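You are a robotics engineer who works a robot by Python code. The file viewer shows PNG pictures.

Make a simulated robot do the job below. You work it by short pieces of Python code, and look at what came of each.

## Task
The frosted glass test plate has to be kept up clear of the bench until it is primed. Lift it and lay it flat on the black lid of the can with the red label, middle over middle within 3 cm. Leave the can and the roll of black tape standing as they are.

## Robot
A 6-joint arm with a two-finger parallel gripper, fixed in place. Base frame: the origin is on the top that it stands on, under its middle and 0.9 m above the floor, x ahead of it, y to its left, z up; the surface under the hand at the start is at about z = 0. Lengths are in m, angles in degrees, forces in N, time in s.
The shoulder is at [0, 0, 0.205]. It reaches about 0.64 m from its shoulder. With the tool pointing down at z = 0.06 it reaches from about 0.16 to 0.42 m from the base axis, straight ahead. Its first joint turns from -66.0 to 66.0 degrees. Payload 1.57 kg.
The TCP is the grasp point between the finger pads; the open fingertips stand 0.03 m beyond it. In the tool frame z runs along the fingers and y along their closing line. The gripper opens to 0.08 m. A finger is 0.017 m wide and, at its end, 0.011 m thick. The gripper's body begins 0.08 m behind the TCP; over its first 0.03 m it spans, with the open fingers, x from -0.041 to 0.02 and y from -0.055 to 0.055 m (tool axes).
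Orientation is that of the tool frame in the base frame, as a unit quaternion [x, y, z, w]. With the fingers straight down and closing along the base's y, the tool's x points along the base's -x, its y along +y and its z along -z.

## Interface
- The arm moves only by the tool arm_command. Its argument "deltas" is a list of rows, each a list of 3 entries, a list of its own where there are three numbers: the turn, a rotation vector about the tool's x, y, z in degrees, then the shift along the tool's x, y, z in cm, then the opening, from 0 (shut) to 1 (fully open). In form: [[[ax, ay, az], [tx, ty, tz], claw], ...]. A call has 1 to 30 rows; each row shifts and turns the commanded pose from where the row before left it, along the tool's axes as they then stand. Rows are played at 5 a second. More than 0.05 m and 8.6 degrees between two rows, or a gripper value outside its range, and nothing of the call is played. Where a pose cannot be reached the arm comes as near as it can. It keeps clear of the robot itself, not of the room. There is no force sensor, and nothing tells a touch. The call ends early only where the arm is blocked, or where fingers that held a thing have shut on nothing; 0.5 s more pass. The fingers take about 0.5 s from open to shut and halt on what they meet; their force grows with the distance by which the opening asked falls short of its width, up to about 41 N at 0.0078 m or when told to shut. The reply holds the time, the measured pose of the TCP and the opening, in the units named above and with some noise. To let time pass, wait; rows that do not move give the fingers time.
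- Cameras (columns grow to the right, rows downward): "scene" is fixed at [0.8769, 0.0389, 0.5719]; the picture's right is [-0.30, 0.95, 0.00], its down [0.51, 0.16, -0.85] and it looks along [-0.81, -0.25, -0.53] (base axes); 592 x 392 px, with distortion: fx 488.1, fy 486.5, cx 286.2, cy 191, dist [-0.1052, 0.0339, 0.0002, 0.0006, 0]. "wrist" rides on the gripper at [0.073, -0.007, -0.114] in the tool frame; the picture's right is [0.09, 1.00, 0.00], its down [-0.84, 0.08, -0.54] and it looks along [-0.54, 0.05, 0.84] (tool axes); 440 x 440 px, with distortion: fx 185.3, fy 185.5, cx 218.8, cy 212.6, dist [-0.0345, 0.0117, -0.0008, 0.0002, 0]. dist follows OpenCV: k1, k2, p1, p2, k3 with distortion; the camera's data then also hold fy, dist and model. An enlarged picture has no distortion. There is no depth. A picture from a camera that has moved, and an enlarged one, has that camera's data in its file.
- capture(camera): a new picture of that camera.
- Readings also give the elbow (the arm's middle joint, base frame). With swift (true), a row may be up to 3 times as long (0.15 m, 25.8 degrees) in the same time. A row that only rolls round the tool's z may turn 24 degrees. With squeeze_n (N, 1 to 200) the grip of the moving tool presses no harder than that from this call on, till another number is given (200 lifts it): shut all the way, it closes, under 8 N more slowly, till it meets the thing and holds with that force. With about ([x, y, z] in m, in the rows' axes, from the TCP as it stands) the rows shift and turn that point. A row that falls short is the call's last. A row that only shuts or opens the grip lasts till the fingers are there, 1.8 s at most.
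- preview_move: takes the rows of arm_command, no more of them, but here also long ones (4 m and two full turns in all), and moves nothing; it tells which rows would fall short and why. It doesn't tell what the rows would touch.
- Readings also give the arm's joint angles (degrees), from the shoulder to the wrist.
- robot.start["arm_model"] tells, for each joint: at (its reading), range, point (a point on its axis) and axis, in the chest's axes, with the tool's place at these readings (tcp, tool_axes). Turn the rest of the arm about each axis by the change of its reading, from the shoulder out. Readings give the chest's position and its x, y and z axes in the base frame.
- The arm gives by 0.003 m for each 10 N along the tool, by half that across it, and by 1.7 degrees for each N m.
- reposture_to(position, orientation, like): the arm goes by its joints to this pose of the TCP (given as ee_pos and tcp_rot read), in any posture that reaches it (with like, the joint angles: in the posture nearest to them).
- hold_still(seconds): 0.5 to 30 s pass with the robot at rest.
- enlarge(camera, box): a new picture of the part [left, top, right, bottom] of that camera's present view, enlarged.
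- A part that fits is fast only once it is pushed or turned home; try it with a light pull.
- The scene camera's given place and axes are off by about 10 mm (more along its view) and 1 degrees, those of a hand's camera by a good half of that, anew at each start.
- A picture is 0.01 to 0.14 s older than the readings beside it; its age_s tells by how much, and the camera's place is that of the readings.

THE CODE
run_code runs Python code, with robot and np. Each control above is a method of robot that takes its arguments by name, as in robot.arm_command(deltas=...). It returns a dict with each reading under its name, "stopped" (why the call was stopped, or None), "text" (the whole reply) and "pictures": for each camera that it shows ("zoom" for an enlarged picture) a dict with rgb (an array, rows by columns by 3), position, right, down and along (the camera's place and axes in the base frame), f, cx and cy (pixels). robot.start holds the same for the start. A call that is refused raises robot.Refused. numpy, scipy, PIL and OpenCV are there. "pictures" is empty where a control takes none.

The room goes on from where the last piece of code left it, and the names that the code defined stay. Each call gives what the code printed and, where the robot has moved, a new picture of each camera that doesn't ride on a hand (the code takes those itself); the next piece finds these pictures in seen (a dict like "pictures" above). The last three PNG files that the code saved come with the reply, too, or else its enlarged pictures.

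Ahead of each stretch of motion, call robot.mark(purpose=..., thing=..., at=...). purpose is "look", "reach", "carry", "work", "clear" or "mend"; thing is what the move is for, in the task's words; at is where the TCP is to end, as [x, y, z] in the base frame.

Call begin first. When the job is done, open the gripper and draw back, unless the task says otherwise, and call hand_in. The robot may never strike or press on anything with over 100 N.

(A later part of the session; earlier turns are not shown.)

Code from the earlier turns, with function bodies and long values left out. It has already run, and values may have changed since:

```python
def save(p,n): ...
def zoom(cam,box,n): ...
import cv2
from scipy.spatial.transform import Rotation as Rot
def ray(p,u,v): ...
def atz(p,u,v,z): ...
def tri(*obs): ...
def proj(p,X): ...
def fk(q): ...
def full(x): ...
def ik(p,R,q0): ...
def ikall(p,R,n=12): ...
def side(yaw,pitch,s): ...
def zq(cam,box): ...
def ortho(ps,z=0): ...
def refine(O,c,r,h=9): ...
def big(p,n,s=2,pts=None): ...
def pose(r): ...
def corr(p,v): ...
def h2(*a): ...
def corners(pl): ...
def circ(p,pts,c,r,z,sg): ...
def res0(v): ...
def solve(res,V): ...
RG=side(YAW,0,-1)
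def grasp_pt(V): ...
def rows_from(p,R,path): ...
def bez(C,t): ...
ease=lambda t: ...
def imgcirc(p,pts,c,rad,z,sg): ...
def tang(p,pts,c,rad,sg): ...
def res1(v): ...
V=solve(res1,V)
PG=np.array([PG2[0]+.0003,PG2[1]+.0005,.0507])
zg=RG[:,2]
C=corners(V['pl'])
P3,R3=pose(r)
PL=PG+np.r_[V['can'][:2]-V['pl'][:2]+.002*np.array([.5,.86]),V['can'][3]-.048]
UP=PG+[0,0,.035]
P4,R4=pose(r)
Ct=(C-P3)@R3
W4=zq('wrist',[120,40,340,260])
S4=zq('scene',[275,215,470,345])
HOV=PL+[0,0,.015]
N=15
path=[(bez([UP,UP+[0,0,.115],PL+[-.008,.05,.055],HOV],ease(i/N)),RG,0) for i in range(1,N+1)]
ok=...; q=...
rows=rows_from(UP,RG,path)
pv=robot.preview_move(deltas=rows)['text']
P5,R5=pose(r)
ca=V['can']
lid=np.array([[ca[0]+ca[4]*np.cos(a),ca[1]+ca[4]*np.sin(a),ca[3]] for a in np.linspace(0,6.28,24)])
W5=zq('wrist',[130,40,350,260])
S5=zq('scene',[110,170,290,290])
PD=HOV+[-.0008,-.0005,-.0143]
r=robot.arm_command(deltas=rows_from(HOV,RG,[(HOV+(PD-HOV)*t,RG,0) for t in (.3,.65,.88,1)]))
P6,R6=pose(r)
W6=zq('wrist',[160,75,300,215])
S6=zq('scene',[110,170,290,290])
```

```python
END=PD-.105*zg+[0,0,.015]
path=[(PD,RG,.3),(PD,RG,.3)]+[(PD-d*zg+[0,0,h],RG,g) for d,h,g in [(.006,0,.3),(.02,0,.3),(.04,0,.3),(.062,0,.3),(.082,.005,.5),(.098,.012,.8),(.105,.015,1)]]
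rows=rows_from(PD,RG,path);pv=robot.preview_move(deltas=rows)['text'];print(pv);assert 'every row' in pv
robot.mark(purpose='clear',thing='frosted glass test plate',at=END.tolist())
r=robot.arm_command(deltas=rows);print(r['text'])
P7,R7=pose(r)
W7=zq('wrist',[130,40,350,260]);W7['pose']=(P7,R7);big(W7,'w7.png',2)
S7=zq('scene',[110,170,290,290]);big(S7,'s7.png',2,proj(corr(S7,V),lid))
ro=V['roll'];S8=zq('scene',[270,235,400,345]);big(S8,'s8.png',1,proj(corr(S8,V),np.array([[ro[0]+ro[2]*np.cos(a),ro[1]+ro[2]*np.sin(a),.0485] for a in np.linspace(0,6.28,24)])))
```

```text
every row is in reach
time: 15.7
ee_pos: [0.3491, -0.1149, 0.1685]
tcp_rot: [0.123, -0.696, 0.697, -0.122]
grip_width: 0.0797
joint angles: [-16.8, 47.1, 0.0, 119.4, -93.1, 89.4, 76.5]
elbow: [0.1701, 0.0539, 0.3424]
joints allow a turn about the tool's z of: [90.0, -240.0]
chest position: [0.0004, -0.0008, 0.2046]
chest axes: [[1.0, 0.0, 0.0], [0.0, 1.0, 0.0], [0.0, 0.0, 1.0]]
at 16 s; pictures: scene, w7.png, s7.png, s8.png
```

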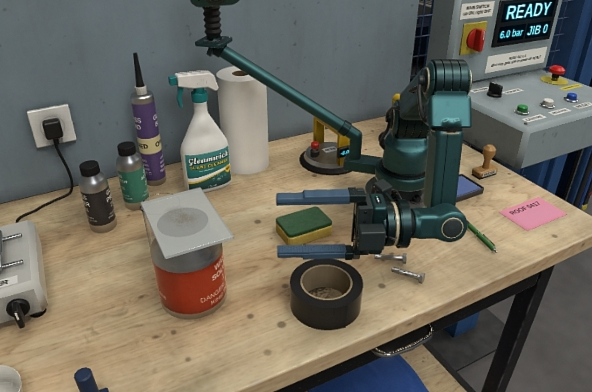

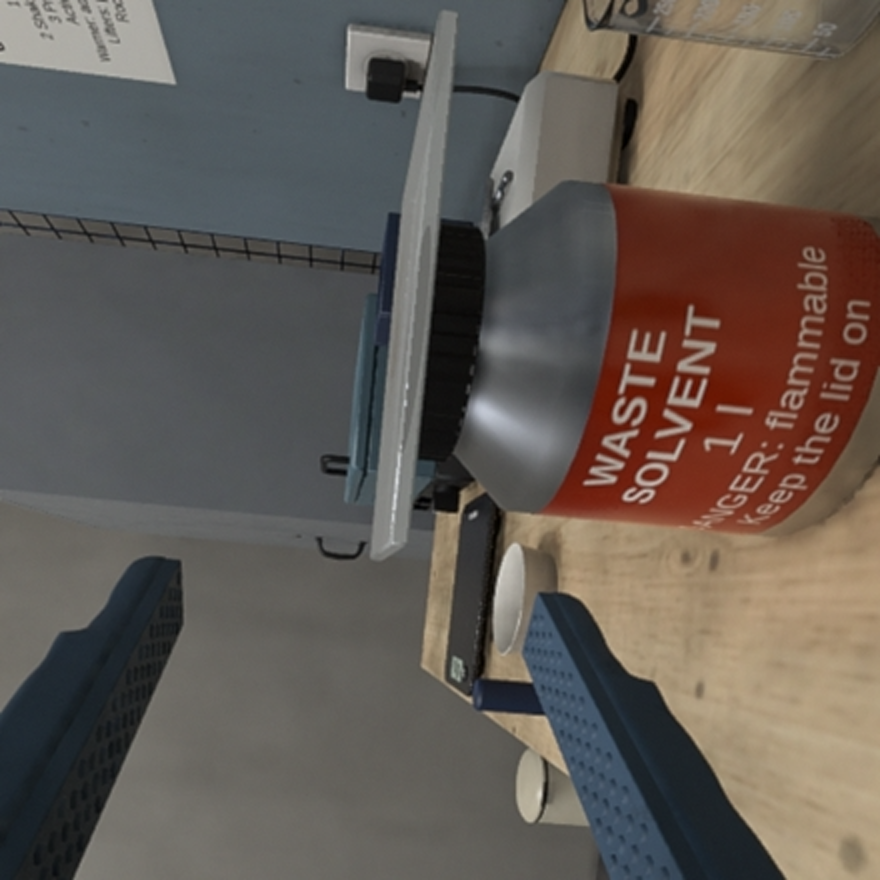

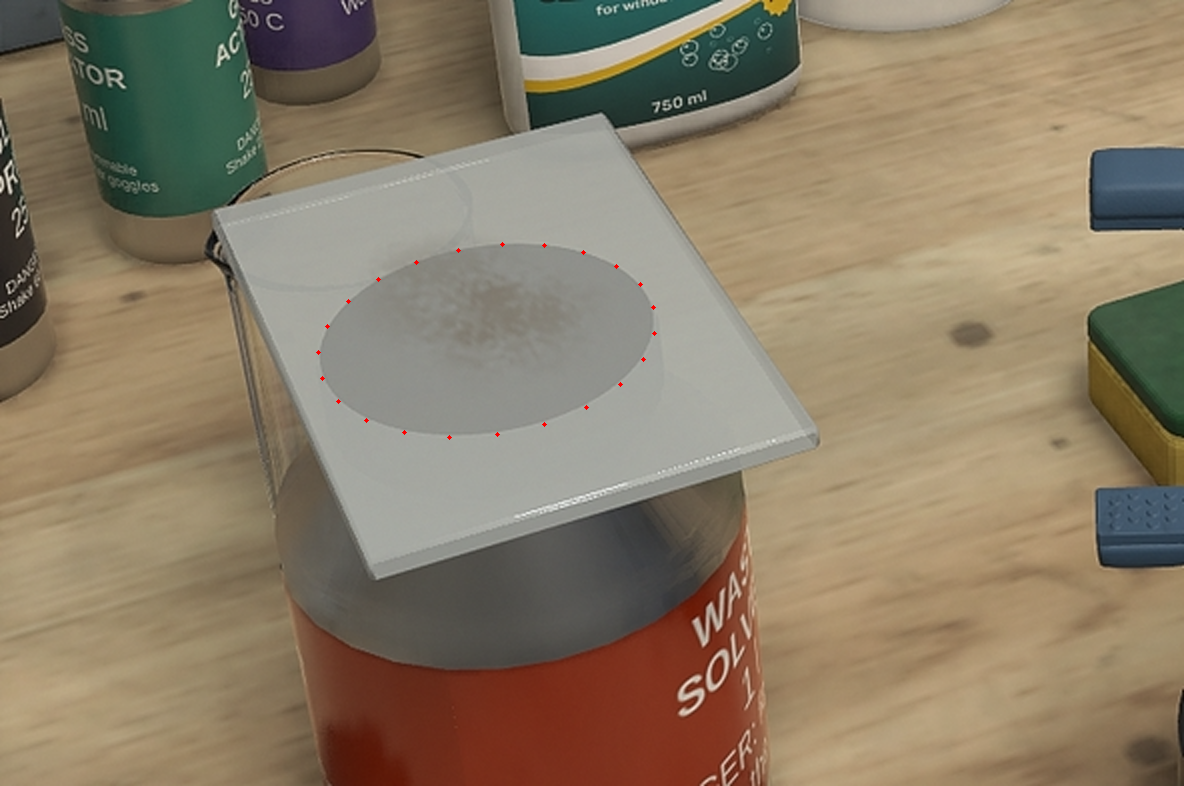

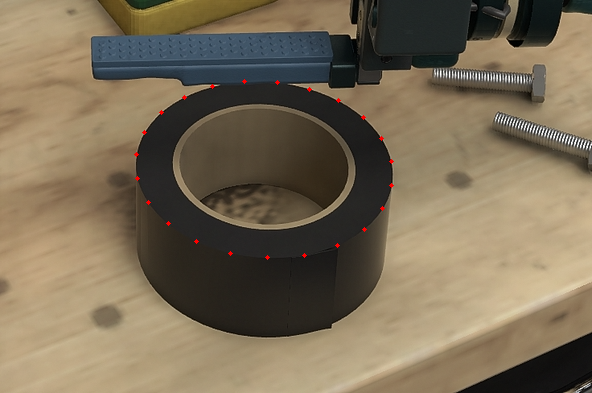

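```python
Q=np.array([atz(corr(S7,V),*a,ca[3]+.0057) for a in h2((211,209),(602,113),(820,429),(372,562))])
print(Q.mean(0),ca[:2],np.linalg.norm(Q.mean(0)[:2]-ca[:2]),[np.linalg.norm(Q[i]-Q[i-1]).round(4) for i in range(4)])
```

```text
[ 0.3667 -0.2869  0.158 ] [ 0.3685 -0.2896] 0.0032891690331147724 [np.float64(0.1493), np.float64(0.0985), np.float64(0.1487), np.float64(0.0988)]
at 16 s; pictures: none, as the robot has not moved
```

Request:
hand_in()

```text
Handed in.
```

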